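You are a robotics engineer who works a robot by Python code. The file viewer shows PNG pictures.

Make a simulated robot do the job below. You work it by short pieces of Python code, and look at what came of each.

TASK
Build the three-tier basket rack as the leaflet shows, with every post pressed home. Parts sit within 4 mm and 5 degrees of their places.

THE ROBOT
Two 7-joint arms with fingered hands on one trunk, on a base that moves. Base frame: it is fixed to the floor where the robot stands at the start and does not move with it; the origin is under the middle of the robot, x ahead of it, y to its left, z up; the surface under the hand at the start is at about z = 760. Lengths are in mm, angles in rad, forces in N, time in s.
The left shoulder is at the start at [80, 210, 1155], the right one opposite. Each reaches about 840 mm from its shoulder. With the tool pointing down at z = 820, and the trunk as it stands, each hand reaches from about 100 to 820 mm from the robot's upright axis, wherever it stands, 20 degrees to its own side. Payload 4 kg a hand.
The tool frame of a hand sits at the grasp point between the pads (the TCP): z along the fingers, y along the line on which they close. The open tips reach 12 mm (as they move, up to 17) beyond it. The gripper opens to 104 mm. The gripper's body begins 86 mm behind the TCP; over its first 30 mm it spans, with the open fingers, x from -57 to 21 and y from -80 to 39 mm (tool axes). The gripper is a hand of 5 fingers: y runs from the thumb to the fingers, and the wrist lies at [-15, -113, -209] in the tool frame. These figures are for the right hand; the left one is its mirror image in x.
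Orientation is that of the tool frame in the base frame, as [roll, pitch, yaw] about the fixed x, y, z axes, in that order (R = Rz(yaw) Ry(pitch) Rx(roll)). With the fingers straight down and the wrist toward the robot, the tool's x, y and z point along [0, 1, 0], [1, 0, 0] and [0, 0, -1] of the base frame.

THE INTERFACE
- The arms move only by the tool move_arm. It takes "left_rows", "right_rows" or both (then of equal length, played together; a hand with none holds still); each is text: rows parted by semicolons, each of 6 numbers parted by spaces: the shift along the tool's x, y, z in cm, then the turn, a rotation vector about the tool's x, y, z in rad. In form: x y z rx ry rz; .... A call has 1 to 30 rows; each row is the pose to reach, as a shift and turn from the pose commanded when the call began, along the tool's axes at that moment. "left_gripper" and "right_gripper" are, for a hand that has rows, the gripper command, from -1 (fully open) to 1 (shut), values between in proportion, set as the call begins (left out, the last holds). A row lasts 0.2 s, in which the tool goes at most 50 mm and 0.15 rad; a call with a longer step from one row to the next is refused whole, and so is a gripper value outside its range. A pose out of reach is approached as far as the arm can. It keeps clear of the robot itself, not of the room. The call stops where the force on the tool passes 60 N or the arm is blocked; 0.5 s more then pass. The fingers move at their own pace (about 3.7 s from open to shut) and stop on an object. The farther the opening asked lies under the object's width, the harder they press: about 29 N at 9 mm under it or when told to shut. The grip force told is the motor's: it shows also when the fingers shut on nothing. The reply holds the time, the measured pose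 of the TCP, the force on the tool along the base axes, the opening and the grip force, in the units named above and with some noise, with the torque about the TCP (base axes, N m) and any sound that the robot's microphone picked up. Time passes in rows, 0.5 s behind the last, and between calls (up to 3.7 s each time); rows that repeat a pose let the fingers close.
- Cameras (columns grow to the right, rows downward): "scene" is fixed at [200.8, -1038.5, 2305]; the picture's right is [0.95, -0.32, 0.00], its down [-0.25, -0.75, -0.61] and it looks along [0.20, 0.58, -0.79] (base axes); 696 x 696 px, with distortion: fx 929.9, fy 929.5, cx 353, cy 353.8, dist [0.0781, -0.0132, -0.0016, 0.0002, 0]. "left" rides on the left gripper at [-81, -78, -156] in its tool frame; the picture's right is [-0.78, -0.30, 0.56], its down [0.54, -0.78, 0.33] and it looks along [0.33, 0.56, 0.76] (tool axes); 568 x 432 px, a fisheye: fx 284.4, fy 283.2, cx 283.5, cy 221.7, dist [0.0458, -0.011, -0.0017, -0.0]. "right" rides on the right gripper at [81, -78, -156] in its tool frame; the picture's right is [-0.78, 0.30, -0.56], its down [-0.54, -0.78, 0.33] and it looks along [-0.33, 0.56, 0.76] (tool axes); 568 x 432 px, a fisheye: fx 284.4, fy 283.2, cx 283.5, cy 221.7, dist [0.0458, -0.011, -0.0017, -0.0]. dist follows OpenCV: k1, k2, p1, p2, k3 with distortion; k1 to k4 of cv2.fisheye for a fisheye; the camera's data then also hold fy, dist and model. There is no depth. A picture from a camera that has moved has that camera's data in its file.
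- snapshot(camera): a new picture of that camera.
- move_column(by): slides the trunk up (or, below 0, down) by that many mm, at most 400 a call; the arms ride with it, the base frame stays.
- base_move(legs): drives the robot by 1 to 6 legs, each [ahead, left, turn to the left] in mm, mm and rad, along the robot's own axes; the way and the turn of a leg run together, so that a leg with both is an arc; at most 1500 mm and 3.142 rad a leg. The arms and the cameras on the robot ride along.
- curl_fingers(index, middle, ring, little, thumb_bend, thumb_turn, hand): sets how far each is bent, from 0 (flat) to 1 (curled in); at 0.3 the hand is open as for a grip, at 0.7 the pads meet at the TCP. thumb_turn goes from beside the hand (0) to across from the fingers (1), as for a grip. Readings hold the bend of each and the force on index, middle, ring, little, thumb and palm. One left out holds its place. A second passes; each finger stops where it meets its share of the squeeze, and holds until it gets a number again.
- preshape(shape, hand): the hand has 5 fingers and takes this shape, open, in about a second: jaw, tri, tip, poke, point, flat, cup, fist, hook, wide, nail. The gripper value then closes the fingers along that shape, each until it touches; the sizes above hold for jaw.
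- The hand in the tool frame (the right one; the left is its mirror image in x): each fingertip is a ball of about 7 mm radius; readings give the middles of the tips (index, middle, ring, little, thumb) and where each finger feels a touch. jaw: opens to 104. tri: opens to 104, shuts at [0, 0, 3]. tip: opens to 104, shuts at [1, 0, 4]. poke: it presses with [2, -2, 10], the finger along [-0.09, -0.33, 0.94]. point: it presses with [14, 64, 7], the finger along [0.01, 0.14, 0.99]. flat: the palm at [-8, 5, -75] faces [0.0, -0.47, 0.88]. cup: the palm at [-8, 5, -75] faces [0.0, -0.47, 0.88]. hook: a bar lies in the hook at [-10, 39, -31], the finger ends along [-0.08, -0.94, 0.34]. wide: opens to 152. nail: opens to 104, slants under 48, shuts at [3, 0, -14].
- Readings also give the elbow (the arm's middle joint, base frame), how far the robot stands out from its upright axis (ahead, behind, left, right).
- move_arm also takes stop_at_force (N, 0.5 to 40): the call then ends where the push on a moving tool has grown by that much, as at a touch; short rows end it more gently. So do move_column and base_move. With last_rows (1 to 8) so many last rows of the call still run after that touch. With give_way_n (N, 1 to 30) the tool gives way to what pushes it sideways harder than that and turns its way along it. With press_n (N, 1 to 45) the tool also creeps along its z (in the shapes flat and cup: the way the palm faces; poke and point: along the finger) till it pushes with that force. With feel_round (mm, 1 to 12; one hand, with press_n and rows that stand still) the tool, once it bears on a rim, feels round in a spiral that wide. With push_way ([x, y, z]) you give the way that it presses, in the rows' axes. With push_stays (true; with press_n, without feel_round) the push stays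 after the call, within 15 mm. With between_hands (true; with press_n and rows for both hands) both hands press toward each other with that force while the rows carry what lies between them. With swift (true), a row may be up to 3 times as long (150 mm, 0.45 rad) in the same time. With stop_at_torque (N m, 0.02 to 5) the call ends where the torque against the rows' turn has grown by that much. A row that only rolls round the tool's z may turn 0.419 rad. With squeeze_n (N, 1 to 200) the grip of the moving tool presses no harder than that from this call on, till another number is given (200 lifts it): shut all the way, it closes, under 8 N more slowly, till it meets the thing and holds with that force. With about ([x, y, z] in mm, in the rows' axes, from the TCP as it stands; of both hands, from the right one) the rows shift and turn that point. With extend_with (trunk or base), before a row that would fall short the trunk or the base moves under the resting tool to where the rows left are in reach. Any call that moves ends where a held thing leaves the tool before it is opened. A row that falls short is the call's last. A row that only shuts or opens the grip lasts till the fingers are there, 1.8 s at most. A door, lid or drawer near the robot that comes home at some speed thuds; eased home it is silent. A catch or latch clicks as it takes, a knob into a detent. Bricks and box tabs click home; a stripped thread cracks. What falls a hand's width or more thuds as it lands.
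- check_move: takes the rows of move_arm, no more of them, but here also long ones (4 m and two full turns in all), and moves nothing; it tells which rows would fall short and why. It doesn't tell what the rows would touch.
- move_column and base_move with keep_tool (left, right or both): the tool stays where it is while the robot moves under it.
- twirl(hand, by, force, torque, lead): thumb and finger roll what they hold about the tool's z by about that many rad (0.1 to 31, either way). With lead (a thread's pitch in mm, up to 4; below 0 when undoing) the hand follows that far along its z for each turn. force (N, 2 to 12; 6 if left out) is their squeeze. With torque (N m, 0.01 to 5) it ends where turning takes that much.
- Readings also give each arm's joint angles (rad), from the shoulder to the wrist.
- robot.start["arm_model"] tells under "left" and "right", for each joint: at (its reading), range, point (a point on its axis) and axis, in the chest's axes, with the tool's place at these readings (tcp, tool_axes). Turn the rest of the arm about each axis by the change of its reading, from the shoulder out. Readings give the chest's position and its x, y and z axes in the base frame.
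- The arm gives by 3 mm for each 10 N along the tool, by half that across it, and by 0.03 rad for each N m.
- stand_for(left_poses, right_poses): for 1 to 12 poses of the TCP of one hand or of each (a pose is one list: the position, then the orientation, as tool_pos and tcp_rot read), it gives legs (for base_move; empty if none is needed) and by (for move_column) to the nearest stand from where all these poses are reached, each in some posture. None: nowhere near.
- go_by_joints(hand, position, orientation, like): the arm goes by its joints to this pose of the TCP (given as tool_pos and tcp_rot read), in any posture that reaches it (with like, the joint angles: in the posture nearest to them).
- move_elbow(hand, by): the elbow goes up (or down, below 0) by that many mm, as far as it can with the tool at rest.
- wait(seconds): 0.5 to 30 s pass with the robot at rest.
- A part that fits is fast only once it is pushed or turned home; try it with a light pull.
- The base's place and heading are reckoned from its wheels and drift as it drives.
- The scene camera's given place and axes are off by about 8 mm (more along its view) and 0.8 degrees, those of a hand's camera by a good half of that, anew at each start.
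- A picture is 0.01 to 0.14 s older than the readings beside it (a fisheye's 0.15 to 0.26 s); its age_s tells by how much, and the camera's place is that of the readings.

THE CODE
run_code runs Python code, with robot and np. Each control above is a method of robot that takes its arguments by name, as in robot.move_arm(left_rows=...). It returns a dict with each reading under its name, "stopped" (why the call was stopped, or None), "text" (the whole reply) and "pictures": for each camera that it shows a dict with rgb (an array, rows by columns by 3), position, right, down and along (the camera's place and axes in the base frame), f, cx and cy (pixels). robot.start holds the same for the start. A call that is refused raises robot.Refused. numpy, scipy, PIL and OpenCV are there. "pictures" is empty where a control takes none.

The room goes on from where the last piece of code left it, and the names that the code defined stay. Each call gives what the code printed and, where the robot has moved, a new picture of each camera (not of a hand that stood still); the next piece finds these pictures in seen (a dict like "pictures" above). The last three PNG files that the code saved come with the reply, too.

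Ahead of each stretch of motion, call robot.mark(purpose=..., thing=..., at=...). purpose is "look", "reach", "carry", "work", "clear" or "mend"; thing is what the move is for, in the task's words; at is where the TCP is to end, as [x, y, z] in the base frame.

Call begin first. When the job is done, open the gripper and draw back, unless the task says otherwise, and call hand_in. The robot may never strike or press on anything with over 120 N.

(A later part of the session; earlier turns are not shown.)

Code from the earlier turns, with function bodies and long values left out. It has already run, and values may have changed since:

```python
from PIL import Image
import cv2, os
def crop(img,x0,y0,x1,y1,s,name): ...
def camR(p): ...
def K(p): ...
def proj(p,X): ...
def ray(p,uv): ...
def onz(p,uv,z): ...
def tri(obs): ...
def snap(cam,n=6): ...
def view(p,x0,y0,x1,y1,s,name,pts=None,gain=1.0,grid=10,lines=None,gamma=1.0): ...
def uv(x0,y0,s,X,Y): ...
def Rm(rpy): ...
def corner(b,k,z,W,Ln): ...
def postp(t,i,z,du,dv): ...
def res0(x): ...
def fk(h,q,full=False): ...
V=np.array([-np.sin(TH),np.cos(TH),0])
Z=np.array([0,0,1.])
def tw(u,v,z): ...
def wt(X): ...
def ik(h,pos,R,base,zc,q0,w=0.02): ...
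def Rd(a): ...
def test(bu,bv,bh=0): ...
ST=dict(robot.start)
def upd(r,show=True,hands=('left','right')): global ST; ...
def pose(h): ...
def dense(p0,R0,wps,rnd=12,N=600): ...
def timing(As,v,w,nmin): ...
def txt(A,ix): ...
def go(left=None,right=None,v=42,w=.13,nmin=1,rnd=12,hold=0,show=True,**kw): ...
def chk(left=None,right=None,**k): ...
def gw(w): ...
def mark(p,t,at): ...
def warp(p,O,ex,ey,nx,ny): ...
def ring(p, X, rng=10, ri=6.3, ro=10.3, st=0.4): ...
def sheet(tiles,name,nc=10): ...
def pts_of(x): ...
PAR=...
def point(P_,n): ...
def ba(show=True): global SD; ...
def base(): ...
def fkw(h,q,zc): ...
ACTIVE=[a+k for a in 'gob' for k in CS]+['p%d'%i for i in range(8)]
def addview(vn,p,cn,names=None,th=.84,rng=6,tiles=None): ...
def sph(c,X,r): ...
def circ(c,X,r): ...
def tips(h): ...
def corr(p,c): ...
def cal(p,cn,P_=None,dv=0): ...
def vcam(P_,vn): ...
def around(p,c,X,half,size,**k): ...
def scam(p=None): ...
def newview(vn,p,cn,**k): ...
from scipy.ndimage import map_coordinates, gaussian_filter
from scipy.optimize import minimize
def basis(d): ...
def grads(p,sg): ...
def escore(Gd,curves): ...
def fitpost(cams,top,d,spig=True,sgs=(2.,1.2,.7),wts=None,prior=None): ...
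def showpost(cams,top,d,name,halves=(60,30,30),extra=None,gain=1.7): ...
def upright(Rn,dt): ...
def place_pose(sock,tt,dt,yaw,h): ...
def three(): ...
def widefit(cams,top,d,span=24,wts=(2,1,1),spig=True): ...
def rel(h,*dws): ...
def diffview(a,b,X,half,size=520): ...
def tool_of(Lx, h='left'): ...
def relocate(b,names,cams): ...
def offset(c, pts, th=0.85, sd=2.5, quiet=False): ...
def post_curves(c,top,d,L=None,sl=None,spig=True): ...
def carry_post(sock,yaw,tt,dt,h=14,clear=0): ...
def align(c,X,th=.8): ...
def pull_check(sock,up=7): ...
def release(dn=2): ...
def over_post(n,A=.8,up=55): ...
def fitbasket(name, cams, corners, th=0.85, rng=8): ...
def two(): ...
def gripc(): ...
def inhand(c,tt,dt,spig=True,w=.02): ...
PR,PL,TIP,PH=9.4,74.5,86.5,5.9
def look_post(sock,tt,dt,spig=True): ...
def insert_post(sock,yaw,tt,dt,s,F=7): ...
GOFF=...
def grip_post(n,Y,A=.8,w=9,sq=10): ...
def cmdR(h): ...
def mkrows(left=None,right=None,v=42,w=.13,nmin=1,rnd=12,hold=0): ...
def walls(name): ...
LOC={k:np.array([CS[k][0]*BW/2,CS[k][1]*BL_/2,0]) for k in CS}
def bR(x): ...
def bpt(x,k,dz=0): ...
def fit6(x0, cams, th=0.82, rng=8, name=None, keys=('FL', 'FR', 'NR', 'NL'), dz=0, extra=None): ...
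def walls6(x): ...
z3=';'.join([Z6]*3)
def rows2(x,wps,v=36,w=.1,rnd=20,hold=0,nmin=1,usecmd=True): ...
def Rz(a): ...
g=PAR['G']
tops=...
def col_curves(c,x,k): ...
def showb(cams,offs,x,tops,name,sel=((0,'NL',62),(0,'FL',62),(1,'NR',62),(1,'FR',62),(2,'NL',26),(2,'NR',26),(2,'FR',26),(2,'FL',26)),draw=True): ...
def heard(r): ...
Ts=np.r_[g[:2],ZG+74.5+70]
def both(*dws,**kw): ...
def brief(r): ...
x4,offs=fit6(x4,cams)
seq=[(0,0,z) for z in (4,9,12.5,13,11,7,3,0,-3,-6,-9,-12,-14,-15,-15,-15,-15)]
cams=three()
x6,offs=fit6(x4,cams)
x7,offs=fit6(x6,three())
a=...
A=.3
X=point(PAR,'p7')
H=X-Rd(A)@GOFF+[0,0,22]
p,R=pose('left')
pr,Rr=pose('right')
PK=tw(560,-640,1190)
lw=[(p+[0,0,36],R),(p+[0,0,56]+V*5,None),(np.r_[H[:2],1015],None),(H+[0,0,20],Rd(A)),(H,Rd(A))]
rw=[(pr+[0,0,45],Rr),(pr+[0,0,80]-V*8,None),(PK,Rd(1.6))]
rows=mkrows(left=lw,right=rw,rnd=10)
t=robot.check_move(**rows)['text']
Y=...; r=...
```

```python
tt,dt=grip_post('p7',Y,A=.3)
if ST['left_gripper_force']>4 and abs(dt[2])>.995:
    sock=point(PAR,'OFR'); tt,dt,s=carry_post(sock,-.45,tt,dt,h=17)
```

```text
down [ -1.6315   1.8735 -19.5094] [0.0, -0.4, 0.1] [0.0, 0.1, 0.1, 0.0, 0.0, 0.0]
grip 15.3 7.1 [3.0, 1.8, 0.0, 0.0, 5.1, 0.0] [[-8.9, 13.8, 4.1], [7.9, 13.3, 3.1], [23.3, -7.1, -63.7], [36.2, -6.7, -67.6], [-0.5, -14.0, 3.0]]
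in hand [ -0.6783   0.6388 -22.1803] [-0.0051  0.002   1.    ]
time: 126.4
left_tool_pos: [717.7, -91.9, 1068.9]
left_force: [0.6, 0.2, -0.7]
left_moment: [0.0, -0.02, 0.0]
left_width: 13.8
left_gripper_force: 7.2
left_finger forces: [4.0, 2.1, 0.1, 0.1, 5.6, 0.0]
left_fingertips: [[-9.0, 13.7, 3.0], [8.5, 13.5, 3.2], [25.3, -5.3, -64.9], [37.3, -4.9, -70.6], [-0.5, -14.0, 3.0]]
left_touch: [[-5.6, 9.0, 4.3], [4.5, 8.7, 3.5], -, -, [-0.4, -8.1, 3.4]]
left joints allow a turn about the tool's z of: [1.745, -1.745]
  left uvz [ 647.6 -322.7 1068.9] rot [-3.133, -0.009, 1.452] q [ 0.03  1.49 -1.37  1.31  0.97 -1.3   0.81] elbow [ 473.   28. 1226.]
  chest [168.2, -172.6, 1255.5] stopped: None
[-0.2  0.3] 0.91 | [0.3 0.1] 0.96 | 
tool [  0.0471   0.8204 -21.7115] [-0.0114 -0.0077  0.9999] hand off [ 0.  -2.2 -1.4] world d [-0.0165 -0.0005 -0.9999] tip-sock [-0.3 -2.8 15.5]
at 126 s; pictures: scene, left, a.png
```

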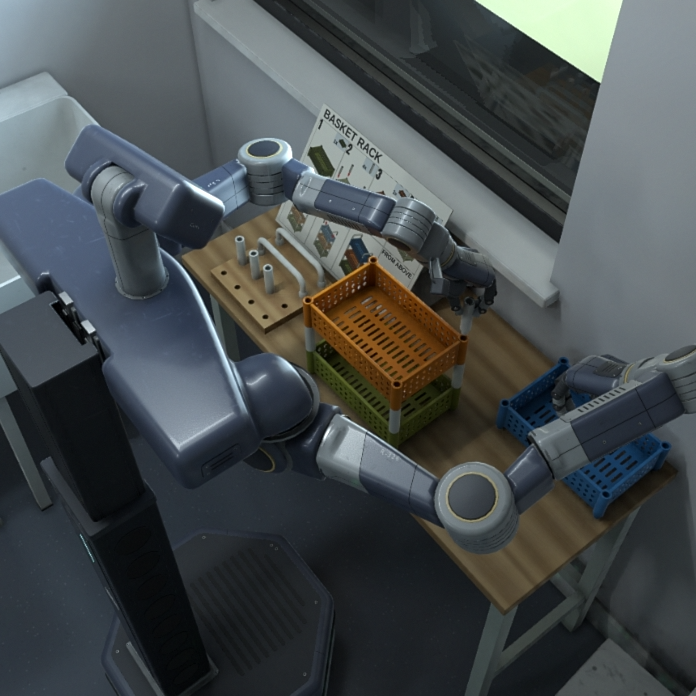

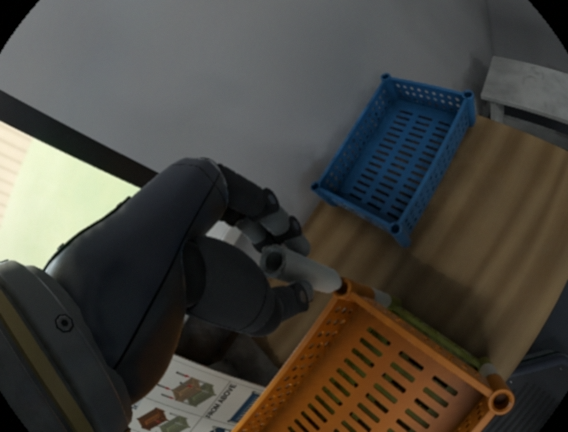

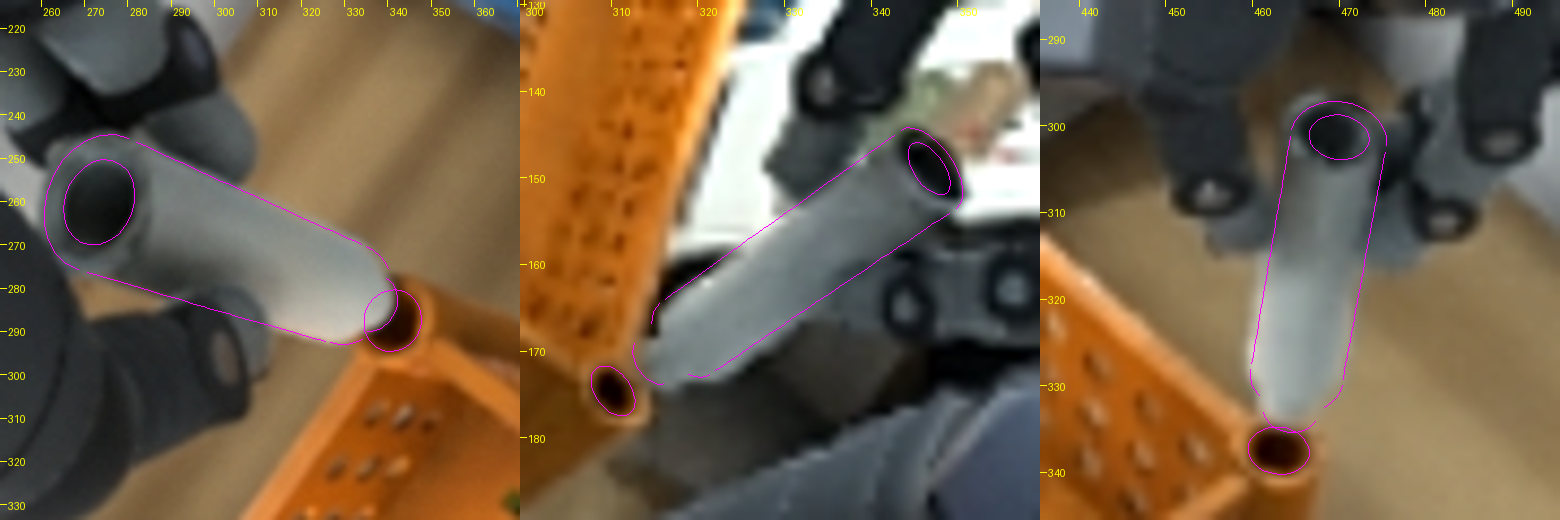

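```python
def finish(sock,yaw,tt,dt,s):
    ok=insert_post(sock,yaw,tt,dt,s)
    if ok and pull_check(sock,up=5 if ST['left_force'][2]<3 else 7)<-.5:
        release(2.5); return True
    look_post(sock,tt,dt,spig=False); return False
if finish(sock,-.45,tt,dt,s):
    Y=over_post('p6',A=.3)
    fitbasket('O',two(),dict(FL=0,NL=0,NR=0,FR=74.5))
```

```text
insert: tip depth [  0.9  -1.1 -13.6] force [0.2, -1.3, 3.9] None ['heard: snap']
pull: rose [-0.4  1.2  3.7] mean force [0.38, -0.32, -0.93] []
open 34.5 [0.1, 0.0, 0.1, 0.0, 0.0, 0.0] []
over p6 [ 1.0873 -0.8298  1.4203] None [1.672, 0.915, -1.861, 1.913, 0.436, -1.054, 0.749]
offset [ 1.8  -1.03 -0.43] [('p6', [1.8, -1.3])] res [-0.1  0.1]
O [596.01   -3.888   0.387 987.3  ] moved [-0.997  1.668  0.005] [('r', 'FL', [0.0, 0.1]), ('r', 'NL', [0.1, -0.3]), ('r', 'NR', [-0.1, 0.1]), ('r', 'FR', [-0.4, 0.3]), ('f', 'NR', [0.1, 0.5]), ('f', 'FR', [-0.2, 1.3])]
at 135 s; pictures: scene, left, b.png
```

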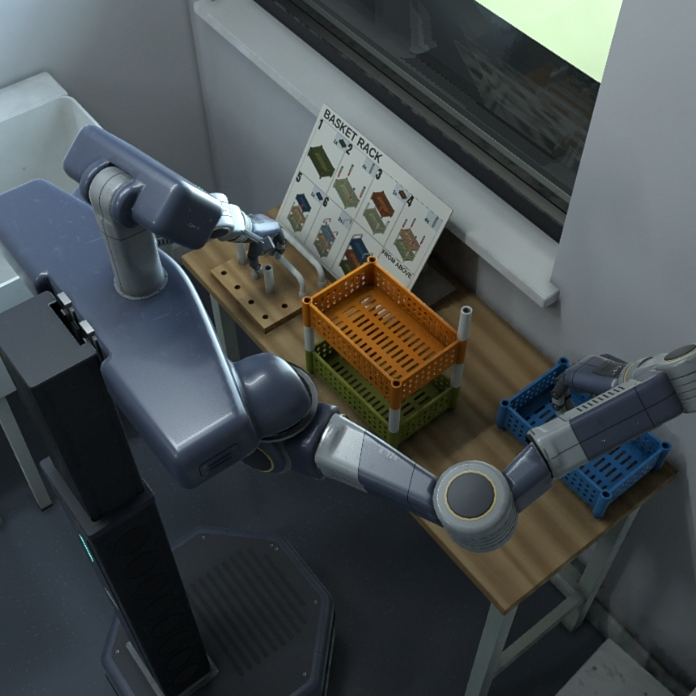

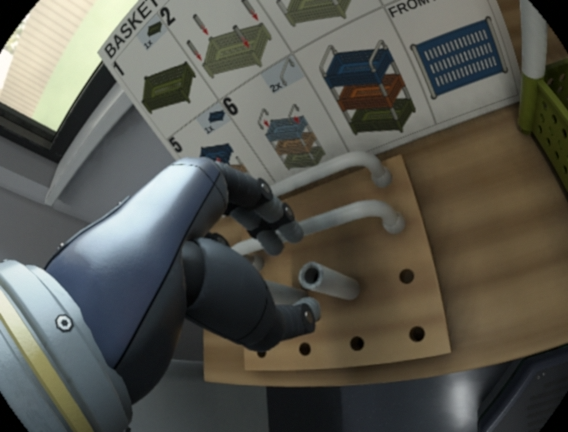

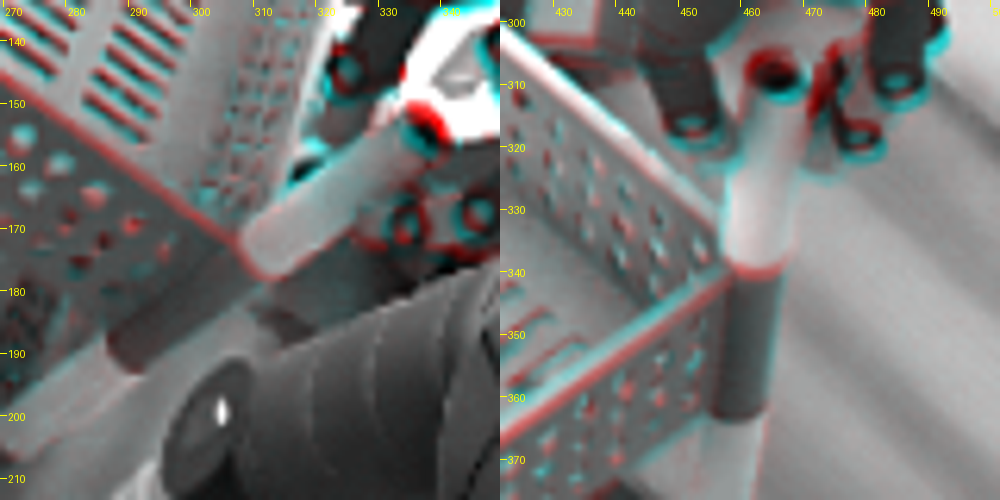

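```python
tt,dt=grip_post('p6',Y,A=.3)
if ST['left_gripper_force']>4 and abs(dt[2])>.995:
    sock=point(PAR,'ONR'); tt,dt,s=carry_post(sock,-.45,tt,dt,h=17)
```

```text
down [  0.8002   1.5708 -18.6418] [-0.1, 0.5, 0.2] [0.1, 0.0, 0.0, 0.1, 0.0, 0.0]
grip 13.6 9.9 [4.6, 4.2, 0.0, 0.0, 8.2, 0.1] [[-9.7, 12.2, 4.0], [8.3, 12.9, 3.7], [25.2, -7.4, -63.0], [35.6, -7.2, -67.9], [0.4, -14.7, 2.0]]
in hand [  0.6459  -0.4218 -24.2525] [ 0.0058 -0.011   0.9999]
time: 144.4
left_tool_pos: [569.4, -150.9, 1066.7]
left_force: [-0.6, 0.3, -0.3]
left_moment: [-0.01, -0.04, 0.0]
left_width: 12.0
left_gripper_force: 9.7
left_finger forces: [3.7, 3.9, 0.1, 0.0, 8.0, 0.0]
left_fingertips: [[-8.8, 10.7, 3.2], [9.0, 12.9, 3.6], [24.7, -4.4, -64.9], [37.5, -5.9, -70.7], [-0.8, -14.0, 2.9]]
left_touch: [[-6.5, 8.7, 3.8], [7.0, 8.4, 3.4], -, -, [-0.9, -9.0, 2.7]]
left joints allow a turn about the tool's z of: [3.491, -2.094]
  left uvz [ 488.1 -329.7 1066.7] rot [3.124, 0.009, 1.449] q [ 0.02  1.55 -1.48  1.84  0.93 -1.5   1.34] elbow [ 472.   25. 1248.]
  chest [168.2, -173.2, 1254.0] stopped: None
[ 1.7 -1. ] 0.93 | [ 0. -1.] 0.74 | 
tool [  2.3395   0.8614 -18.245 ] [-0.025  -0.0492  0.9985] hand off [-0.1 -0.4  0.4] world d [-0.0356 -0.0299 -0.9989] tip-sock [-2.1 -2.  11.6]
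at 144 s; pictures: scene, left, a.png
```

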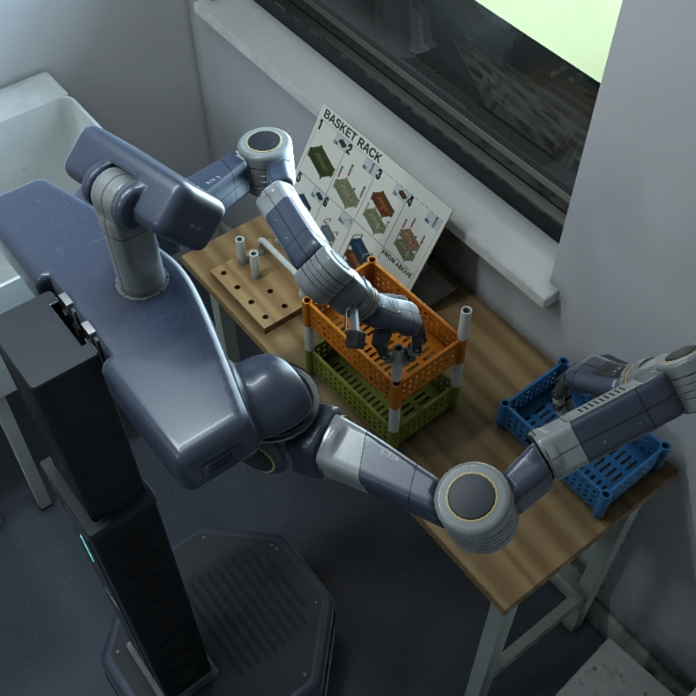

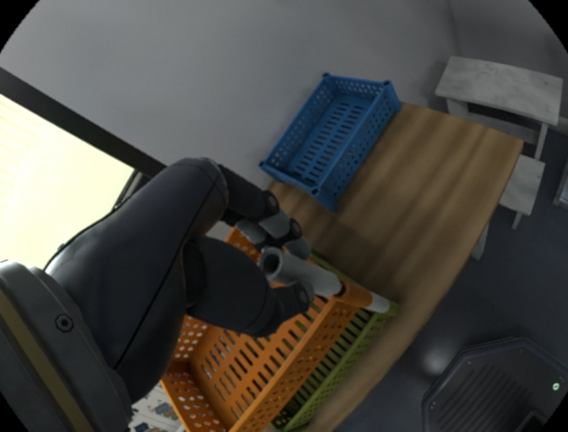

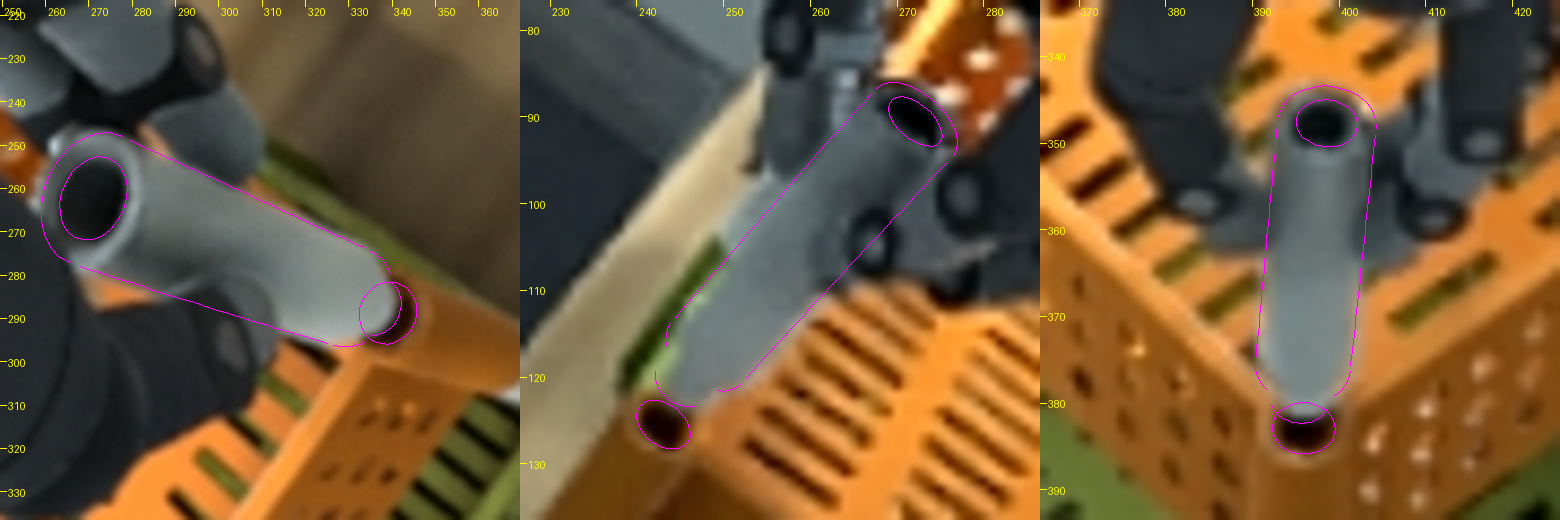

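```python
SR=4.9
def look_post(sock,tt,dt,spig=True):
    cams=three(); p,R=pose('left')
    if spig: cams=[cams[0]]+[align(c,sock) for c in cams[1:]]
    tt,dt,sc=inhand(cams[0],tt,dt,spig); top,d=p+R@tt,R@dt
    hull=cv2.convexHull(np.vstack(post_curves(cams[0],top,d)).astype(np.float32))
    m=np.array([cv2.pointPolygonTest(hull,(float(a),float(b)),True)<-1.5 for a,b in circ(cams[0],sock,6.3)])
    def sockscore(G_,s):
        if m.sum()<8: return 0
        q=circ(cams[0],sock-s,6.3)
        Tn=np.gradient(q,axis=0); Tn/=np.linalg.norm(Tn,axis=1)[:,None]; N=np.c_[-Tn[:,1],Tn[:,0]]; N*=np.sign(((q-q.mean(0))*N).sum(1))[:,None]
        g=np.array([map_coordinates(G_[a],[q[m,1],q[m,0]],order=1) for a in range(2)]).T
        return np.sqrt(np.maximum((g*N[m]).sum(1),0)+.02).mean()*m.mean()
    gc=p+R@gripc(); vd=gc-cams[0]['position']; vd[2]=0; vd/=np.linalg.norm(vd)
    r1=top-cams[0]['position']; r1/=np.linalg.norm(r1); n_=np.cross(vd,Z)
    tip=top+TIP*d; r2=tip-cams[0]['position']; r2/=np.linalg.norm(r2)
    def un(x):
        t=top+x[3]*r1+x[4]*n_+x[5]*vd; e=tip+x[3]*r2+x[6]*n_+x[7]*vd; return t,(e-t)/np.linalg.norm(e-t)
    x=np.zeros(8)
    for sg in (1.3,.7):
        Gs=[grads(c,sg) for c in cams]; G0=[sum(Gs[0][a])/3 for a in range(2)]
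        def f(x):
            t,dd=un(x); s=x[:3]
            return -escore(Gs[0],post_curves(cams[0],t,dd,spig=spig))-sum(escore(G_,post_curves(c,t+s,dd,spig=spig)) for c,G_ in zip(cams[1:],Gs[1:]))-(sockscore(G0,s) if spig else 0)+.004*s@s+.02*((t+((gc-t)@dd)*dd-gc)@vd)**2
        x=minimize(f,x,method='Powell',options=dict(xtol=.03,ftol=1e-4,maxfev=900),bounds=[(-5,5)]*8).x if False else minimize(f,x,method='BFGS',options=dict(eps=.08,maxiter=40)).x
    top,d=un(x); s=x[:3]; tt,dt=(top-p)@R,d@R
    print('\ntool',tt,dt,'hand off',s.round(1),'world d',d,'tip-sock',(top+s+TIP*d-sock).round(1))
    Image.fromarray(np.hstack([around(c,c,top+45*d,h,520,gain=2,lines=post_curves(c,top+s*k,d,spig=spig)+([circ(c,sock-s*(1-k),6.3)] if spig else [])) for c,h,k in zip(cams,(60,30,30),(0,1,1))])).save('a.png')
    return tt,dt,s
tt,dt,s=look_post(sock,np.array([1,0,-21.]),np.array([0,-.02,1]))
```

```text
[ 1.7 -1. ] 0.93 | [ 0. -1.] 0.74 | 
tool [  2.5568   0.5474 -18.2553] [-0.0326 -0.0402  0.9987] hand off [-0.1 -0.5  0.1] world d [-0.0275 -0.0385 -0.9989] tip-sock [-1.7 -2.6 11.4]
at 144 s; pictures: a.png
```

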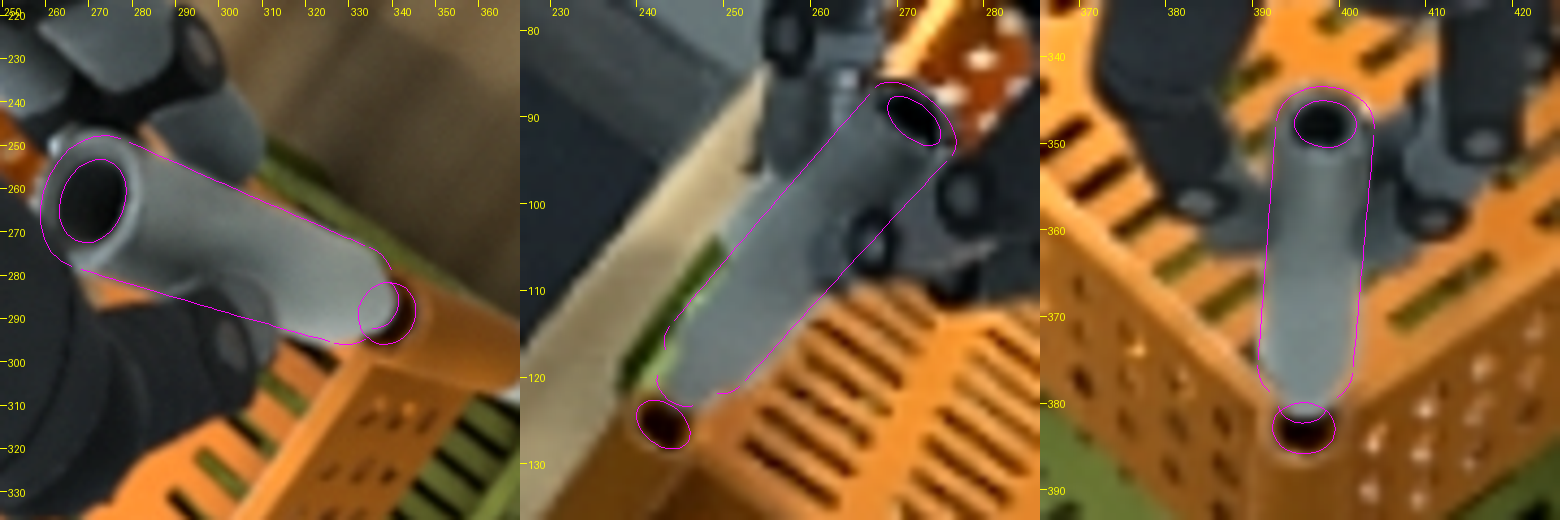

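```python
tip_=tt+TIP*dt; dt=np.array([-.02,-.03,1]); dt/=np.linalg.norm(dt); tt=tip_-TIP*dt-[0,0,1.5]
if finish(sock,-.45,tt,dt,s+[.8,.3,0]):
    Y=over_post('p5',A=.3)
    fitbasket('O',two(),dict(FL=0,NL=0,NR=74.5,FR=74.5))
```

```text
insert: tip depth [  1.    0.5 -12.6] force [0.0, -1.1, 0.8] stopped in row 10 (left hand): the force on the tool changed by as much as was asked; the commanded pose now lies on the row's line, as far along as the tool got ['heard: snap']
pull: rose [ 0.1 -0.3  4.8] mean force [-0.08, 0.26, -1.32] []
open 34.4 [0.0, 0.1, 0.0, 0.0, 0.0, 0.0] []
over p5 [ 0.7791 -0.3163 -1.2797] None [1.733, 0.953, -1.791, 1.805, 0.607, -0.955, 0.548]
offset [ 0.05 -0.57 -0.33] [('p5', [0.0, -0.8])] res [-0. -0.]
O [595.985  -3.226   0.386 987.3  ] moved [-0.025  0.661 -0.001] [('r', 'FL', [-0.1, -0.0]), ('r', 'NL', [0.1, -0.0]), ('r', 'NR', [-0.6, -0.1]), ('r', 'FR', [-0.6, -0.1]), ('f', 'NR', [0.0, 2.1]), ('f', 'FR', [-0.2, 1.9])]
at 154 s; pictures: scene, left, b.png
```

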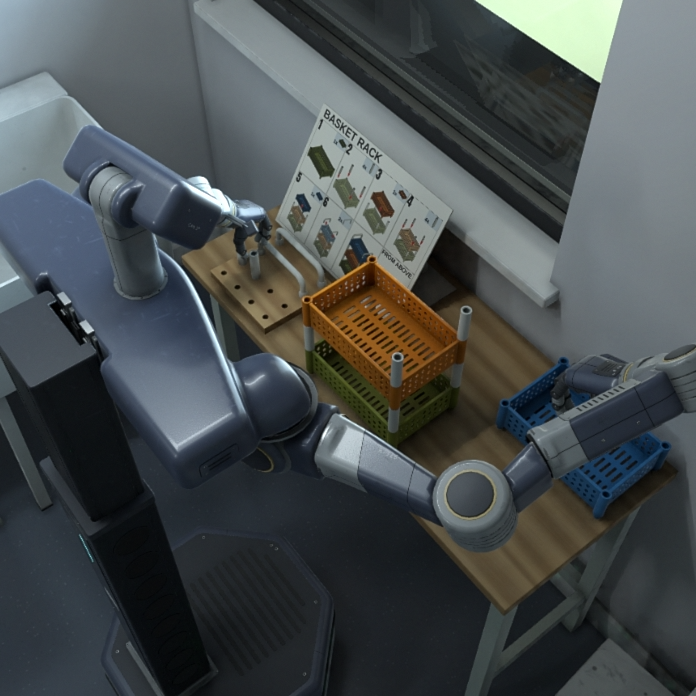

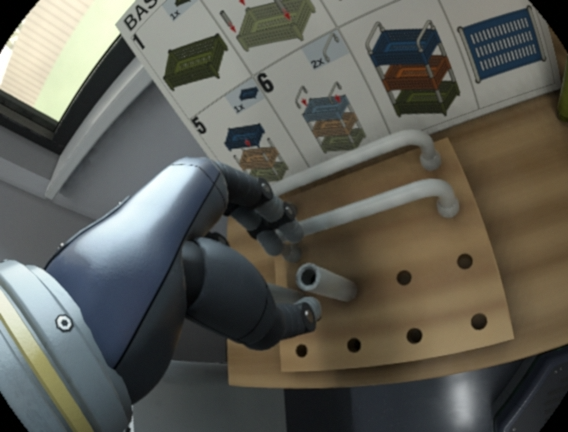

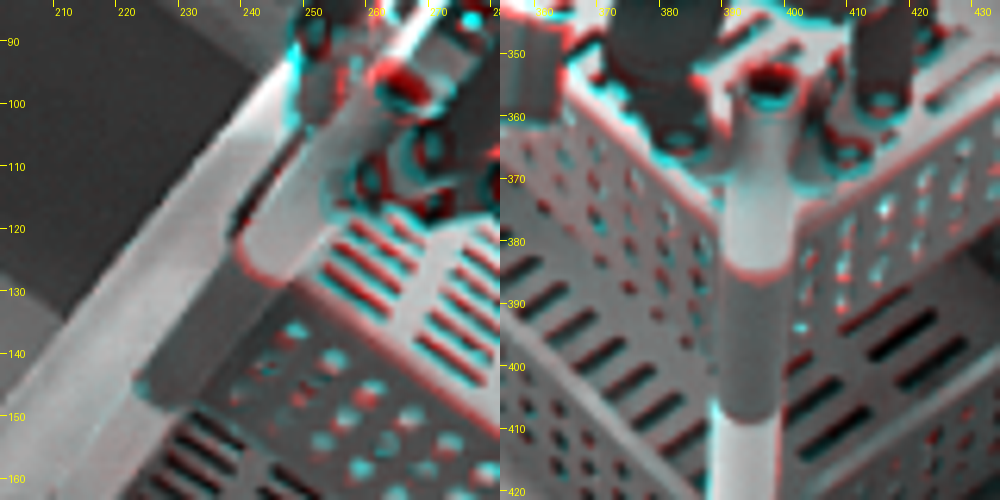

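```python
HV=[(cal(snap('left',6),'left'))]
tt,dt=grip_post('p5',Y,A=.3)
if ST['left_gripper_force']>4 and abs(dt[2])>.995:
    sock=point(PAR,'OFL'); tt,dt,s=carry_post(sock,0,np.r_[tt[:2],-20],np.array([0,0,1.]),h=19)
```

```text
down [  0.3758   0.6335 -15.9489] [0.3, 0.6, 0.4] [0.0, 0.0, 0.0, 0.0, 0.1, 0.1]
grip 14.1 8.9 [4.2, 4.2, 0.0, 0.0, 8.0, 0.0] [[-9.6, 12.9, 4.4], [8.7, 13.1, 2.9], [25.0, -7.2, -62.4], [36.5, -7.7, -67.7], [0.1, -13.2, 1.8]]
in hand [ -0.9917   2.2028 -18.4036] [ 0.018  -0.0289  0.9994]
time: 161.0
left_tool_pos: [620.8, 143.5, 1072.2]
left_force: [-0.8, -0.6, 0.7]
left_moment: [0.0, 0.01, 0.0]
left_width: 12.4
left_gripper_force: 10.4
left_finger forces: [5.0, 4.0, 0.1, 0.1, 8.7, 0.1]
left_fingertips: [[-7.2, 13.2, 4.0], [8.7, 13.1, 2.9], [24.5, -4.0, -66.0], [36.9, -6.1, -71.7], [-0.1, -13.8, 1.8]]
left_touch: [[-5.7, 9.1, 4.1], [7.1, 8.0, 3.4], -, -, [0.1, -8.4, 2.7]]
left joints allow a turn about the tool's z of: [2.618, -2.618]
  left uvz [ 633.5  -68.6 1072.2] rot [-3.141, -0.003, 1.907] q [ 0.73  1.5  -1.41  1.79  0.98 -1.4   1.03] elbow [ 382.  214. 1231.]
  chest [168.2, -173.4, 1256.4] stopped: None
[0.5 4.4] 0.82 | [0.1 0. ] 0.92 | 
tool [ -1.1831   3.2031 -18.1671] [ 0.0204 -0.0632  0.9978] hand off [-2.5 -0.3  0.2] world d [-0.0679  0.001  -0.9977] tip-sock [-7.2  0.8 17. ]
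at 161 s; pictures: scene, left, a.png
```

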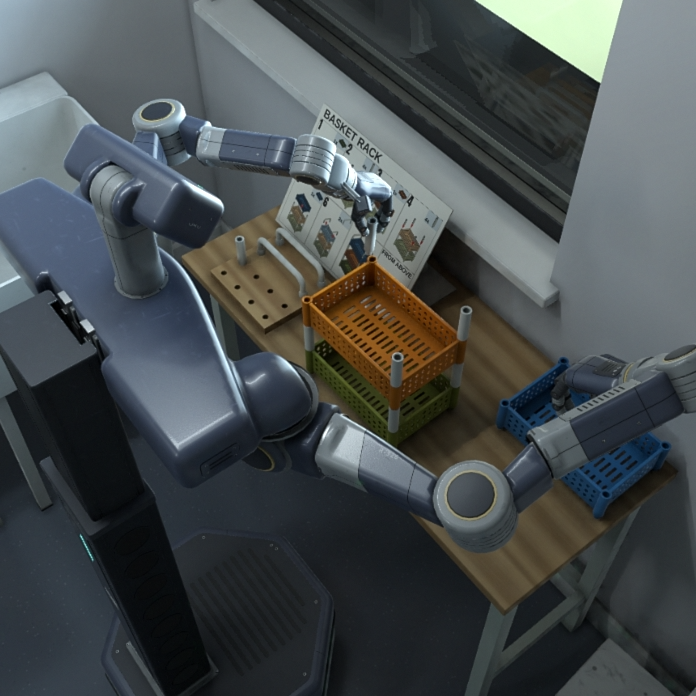

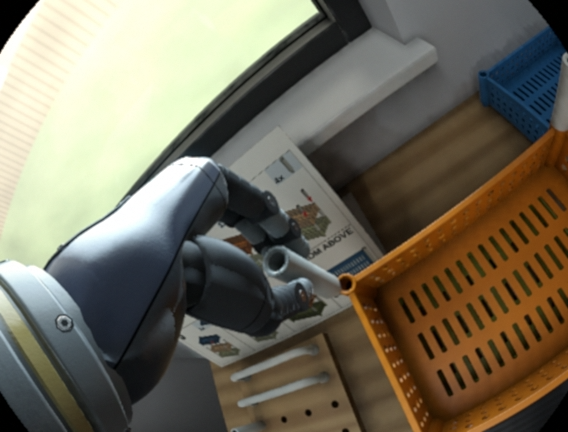

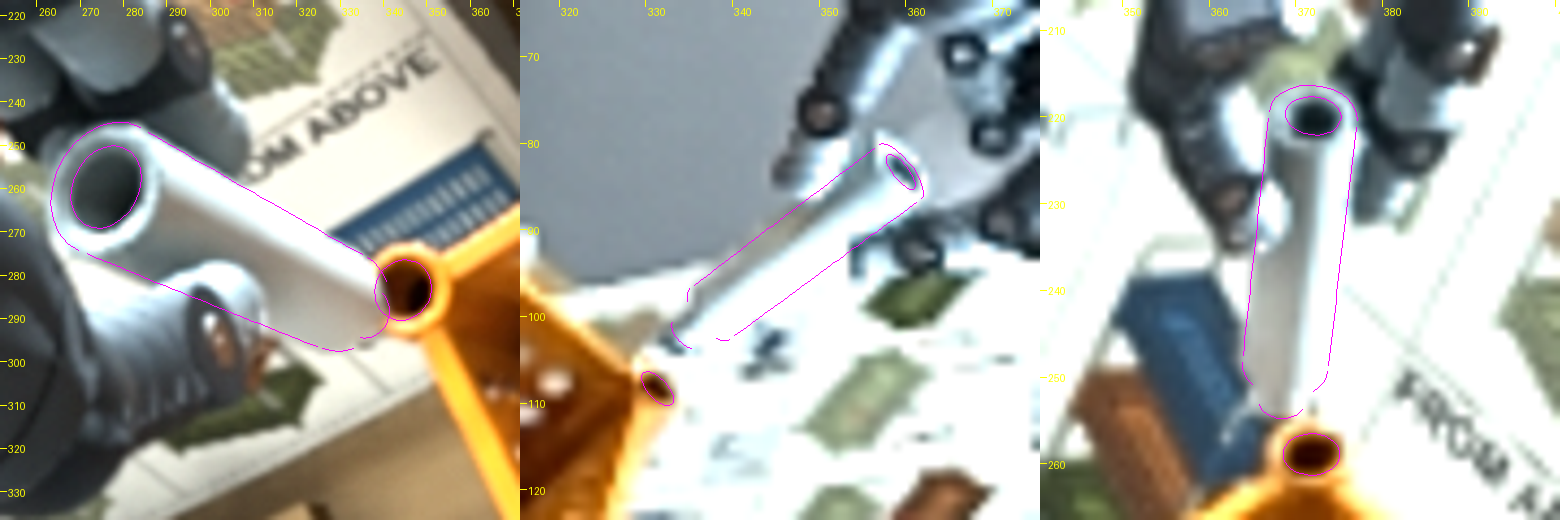

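```python
HV.append(cal(snap('left',6),'left'))
if finish(sock,0,tt,dt,s+V*.5):
    Y=over_post('p4',A=.3)
    fitbasket('O',two(),dict(FL=74.5,NL=0,NR=74.5,FR=74.5))
```

```text
insert: tip depth [ -1.4  -0.1 -10.7] force [-0.1, -0.4, 2.4] stopped in row 11 (left hand): the force on the tool changed by as much as was asked; the commanded pose now lies on the row's line, as far along as the tool got ['heard: snap']
pull: rose [-0.1  0.7  4.8] mean force [-0.63, -0.73, -1.19] []
open 32.7 [0.0, 0.0, 0.1, 0.1, 0.0, 0.0] []
over p4 [-1.4815 -0.6147  0.4203] None [1.758, 0.998, -1.724, 1.682, 0.782, -0.887, 0.347]
offset [0.42 0.02 0.06] [('p4', [0.4, 0.1])] res [-0.  0.]
O [596.51   -1.209   0.386 987.3  ] moved [0.525 2.018 0.001] [('r', 'FL', [0.2, 0.2]), ('r', 'NL', [-0.0, -0.0]), ('r', 'NR', [-0.8, -0.3]), ('r', 'FR', [-0.9, -0.6]), ('f', 'NR', [1.5, 1.8]), ('f', 'FR', [1.6, 2.2])]
at 170 s; pictures: scene, left, b.png
```

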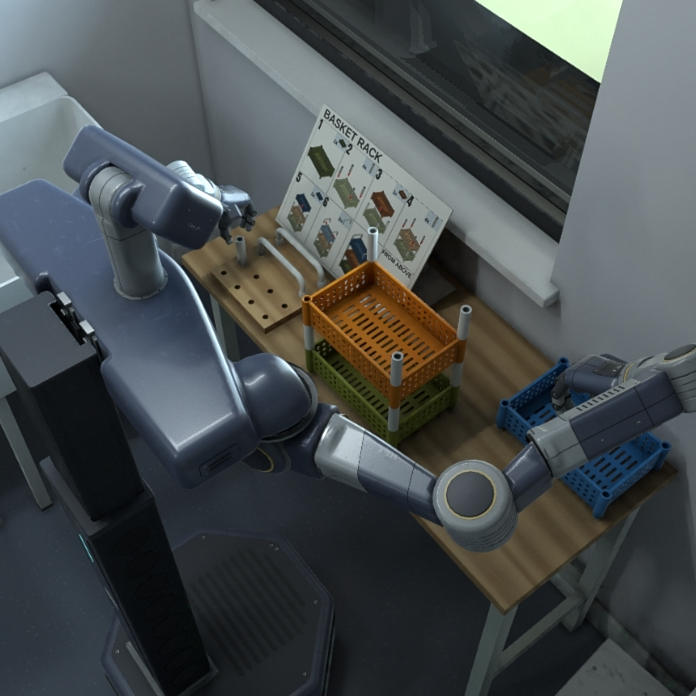

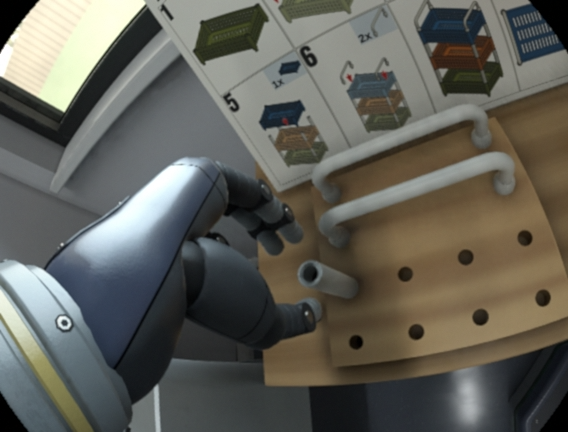

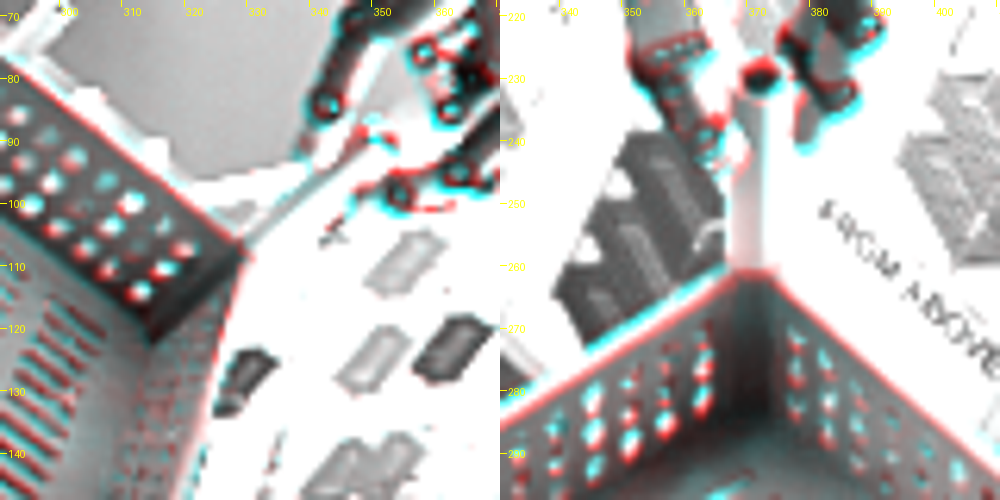

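```python
HV.append(cal(snap('left',6),'left')); HS=scam(snap('scene',6))
tt,dt=grip_post('p4',Y,A=.3)
HV.append(cal(snap('left',6),'left'))
if ST['left_gripper_force']>4 and abs(dt[2])>.995:
    sock=point(PAR,'ONL'); tt,dt,s=carry_post(sock,0,np.r_[tt[:2],-20],np.array([0,0,1.]),h=19)
```

```text
down [ -0.4271   0.9021 -18.3353] [-0.1, 0.5, 0.1] [0.0, 0.0, 0.1, 0.0, 0.0, 0.0]
grip 12.9 7.9 [4.1, 1.5, 0.0, 0.0, 6.1, 0.0] [[-9.7, 12.0, 4.8], [9.3, 13.0, 3.0], [24.2, -6.8, -62.5], [36.2, -6.5, -68.3], [-0.6, -14.1, 3.6]]
in hand [ -0.7376   2.0292 -17.7842] [ 0.0034 -0.0257  0.9997]
time: 177.3
left_tool_pos: [475.4, 84.4, 1072.6]
left_force: [-0.4, -0.1, 0.7]
left_moment: [0.02, 0.02, -0.02]
left_width: 11.3
left_gripper_force: 4.6
left_finger forces: [4.6, 1.5, 0.0, 0.1, 5.0, 0.1]
left_fingertips: [[-8.1, 11.5, 5.9], [8.4, 11.7, 2.2], [24.3, -4.2, -66.7], [37.2, -6.6, -69.7], [0.0, -14.6, 3.1]]
left_touch: [[-5.6, 7.5, 5.1], [6.4, 6.6, 2.7], -, -, [-0.4, -9.1, 3.0]]
left joints allow a turn about the tool's z of: [4.189, -1.571]
  left uvz [ 476.7  -76.6 1072.6] rot [3.139, 0.005, 1.908] q [ 0.88  1.61 -1.43  2.36  1.05 -1.56  1.45] elbow [ 352.  239. 1264.]
  chest [168.0, -171.3, 1254.3] stopped: None
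[ 1.1 -0.7] 0.83 | [ 0.3 -0. ] 0.88 | 
tool [ -0.5113   0.1519 -17.1487] [ 0.0162 -0.0288  0.9995] hand off [-0.8 -1.1  0.9] world d [-0.0285  0.0019 -0.9996] tip-sock [-3.2 -1.1 16.9]
at 177 s; pictures: scene, left, a.png
```

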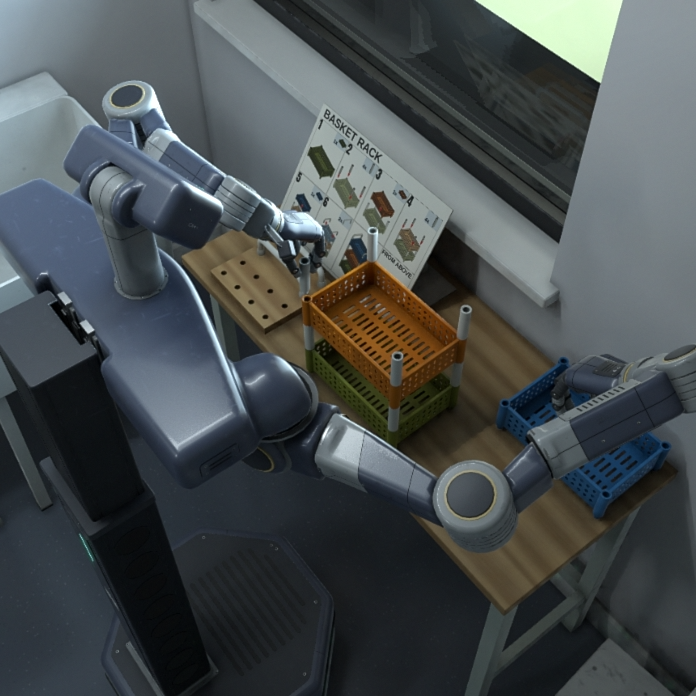

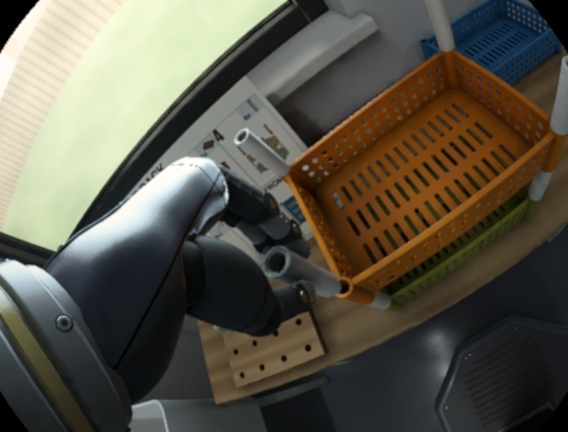

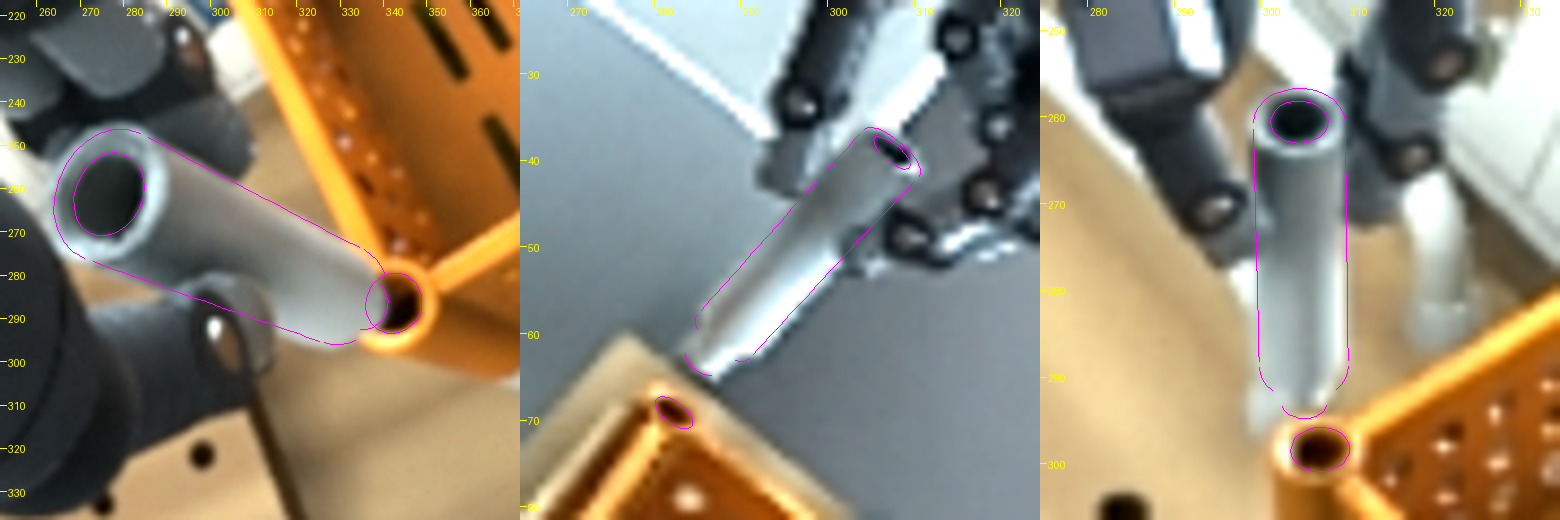

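```python
if finish(sock,0,tt,dt,s):
    fitbasket('O',two(),dict(FL=74.5,NL=74.5,NR=74.5,FR=74.5))
    fitbasket('B',two(),dict(FL=0,NL=0,NR=0,FR=0))
    WB=walls('B'); WO=walls('O')
    for bu,bv in ((220,-300),(230,-350),(200,-380)):
        b=np.r_[tw(bu,bv,0)[:2],.347]
        for h in ('left','right'):
            for nm,W__,dz in (('pick',WB,-17),('lift',WB,310),('place',WO,128),('hover',WO,170)):
                q,e,er,pts=ik(h,W__[h][0]+[0,0,dz],W__[h][1],b,1255,np.array([.6,1.4,-1.4,1.3,1.7,-1.3,-1.])); print(bu,bv,h,nm,q.round(2),round(e,1),'elbow',wt(pts[3]).round(0),'wrist',wt(pts[5]).round(0))
```

```text
insert: tip depth [  0.1  -0.3 -14. ] force [-0.8, 0.9, 4.6] None ['heard: snap']
pull: rose [1.1 0.  5.5] mean force [0.41, -0.34, -1.3] []
open 35.7 [0.0, 0.0, 0.1, 0.0, 0.0, 0.0] []
O [596.358  -0.935   0.383 987.3  ] moved [-0.152  0.273 -0.004] [('r', 'FL', [-0.0, 0.2]), ('r', 'NL', [0.2, 0.3]), ('r', 'NR', [-0.2, -0.3]), ('r', 'FR', [-0.4, -0.4]), ('f', 'NR', [0.9, -0.0]), ('f', 'FR', [0.1, 0.4])]
B [ 909.195 -246.762    0.369] moved [-0.042 -0.127 -0.   ] [('r', 'FL', [0.0, -0.1]), ('r', 'NL', [0.1, -0.0]), ('r', 'NR', [-0.2, -0.2]), ('r', 'FR', [0.0, 0.2]), ('f', 'NR', [0.2, -0.1]), ('f', 'FR', [0.6, 0.7])]
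220 -300 left pick [-0.13  1.1  -1.35  0.52  1.77 -0.93 -1.18] 0.1 elbow [ 566. -103. 1115.] wrist [ 784. -293. 1035.]
220 -300 left lift [-0.02  1.66 -1.27  0.8   1.85 -1.36 -0.72] 0.0 elbow [ 598.  -73. 1276.] wrist [ 784. -293. 1362.]
220 -300 left place [ 1.33  1.39 -1.15  1.94  2.07 -1.62 -0.84] 0.0 elbow [ 348.  200. 1193.] wrist [ 567.   42. 1325.]
220 -300 left hover [ 1.29  1.47 -1.04  1.89  2.16 -1.67 -0.77] 0.0 elbow [ 362.  201. 1214.] wrist [ 567.   42. 1367.]
220 -300 right pick [ 0.54  1.19 -1.29  0.08  1.82 -1.53 -2.16] 0.5 elbow [ 533. -665. 1135.] wrist [ 798. -768. 1036.]
220 -300 right lift [ 0.73  1.67 -1.18  0.51  1.94 -1.95 -1.61] 0.0 elbow [ 517. -722. 1274.] wrist [ 800. -769. 1362.]
220 -300 right place [ 0.69  1.53 -1.25  1.95  1.86 -1.27 -0.34] 0.0 elbow [ 525. -713. 1234.] wrist [ 589. -434. 1325.]
220 -300 right hover [ 0.68  1.63 -1.16  1.9   1.97 -1.32 -0.32] 0.0 elbow [ 529. -710. 1262.] wrist [ 589. -434. 1367.]
230 -350 left pick [ 0.08  1.06 -1.41  0.74  1.71 -0.94 -1.14] 0.0 elbow [ 567.  -98. 1105.] wrist [ 784. -293. 1035.]
230 -350 left lift [ 0.15  1.64 -1.26  0.98  1.88 -1.38 -0.7 ] 0.0 elbow [ 602.  -73. 1270.] wrist [ 784. -293. 1362.]
230 -350 left place [ 1.45  1.37 -1.13  1.87  2.1  -1.73 -0.98] 0.0 elbow [ 324.  152. 1186.] wrist [ 567.   42. 1325.]
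230 -350 left hover [ 1.4   1.45 -1.02  1.83  2.18 -1.79 -0.91] 0.0 elbow [ 339.  155. 1207.] wrist [ 567.   42. 1367.]
230 -350 right pick [ 0.68  1.11 -1.35  0.49  1.8  -1.44 -1.91] 0.1 elbow [ 512. -741. 1116.] wrist [ 800. -769. 1035.]
230 -350 right lift [ 0.78  1.62 -1.16  0.78  1.98 -1.86 -1.42] 0.0 elbow [ 518. -782. 1261.] wrist [ 800. -769. 1362.]
230 -350 right place [ 0.52  1.55 -1.28  1.92  1.78 -1.22 -0.2 ] 0.0 elbow [ 567. -723. 1242.] wrist [ 589. -434. 1325.]
230 -350 right hover [ 0.51  1.67 -1.2   1.87  1.9  -1.26 -0.19] 0.0 elbow [ 568. -720. 1274.] wrist [ 589. -434. 1367.]
200 -380 left pick [ 0.05  1.09 -1.35  0.58  1.77 -1.01 -1.29] 0.0 elbow [ 541. -133. 1111.] wrist [ 784. -293. 1035.]
200 -380 left lift [ 0.16  1.65 -1.24  0.84  1.89 -1.43 -0.83] 0.0 elbow [ 571. -102. 1271.] wrist [ 784. -293. 1362.]
200 -380 left place [ 1.4   1.39 -1.14  1.71  2.07 -1.77 -1.09] 0.0 elbow [ 309.  122. 1192.] wrist [ 567.   42. 1325.]
200 -380 left hover [ 1.36  1.47 -1.04  1.66  2.14 -1.83 -1.02] 0.0 elbow [ 322.  124. 1213.] wrist [ 567.   42. 1367.]
200 -380 right pick [ 0.5   1.15 -1.3   0.29  1.82 -1.44 -1.94] 0.1 elbow [ 515. -734. 1125.] wrist [ 800. -769. 1035.]
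200 -380 right lift [ 0.64  1.65 -1.17  0.64  1.96 -1.84 -1.43] 0.0 elbow [ 515. -783. 1268.] wrist [ 800. -769. 1362.]
200 -380 right place [ 0.4   1.56 -1.3   1.76  1.77 -1.22 -0.24] 0.0 elbow [ 554. -722. 1244.] wrist [ 589. -434. 1325.]
200 -380 right hover [ 0.39  1.66 -1.23  1.72  1.87 -1.26 -0.23] 0.0 elbow [ 555. -718. 1275.] wrist [ 589. -434. 1367.]
at 183 s; pictures: scene, left, b.png
```

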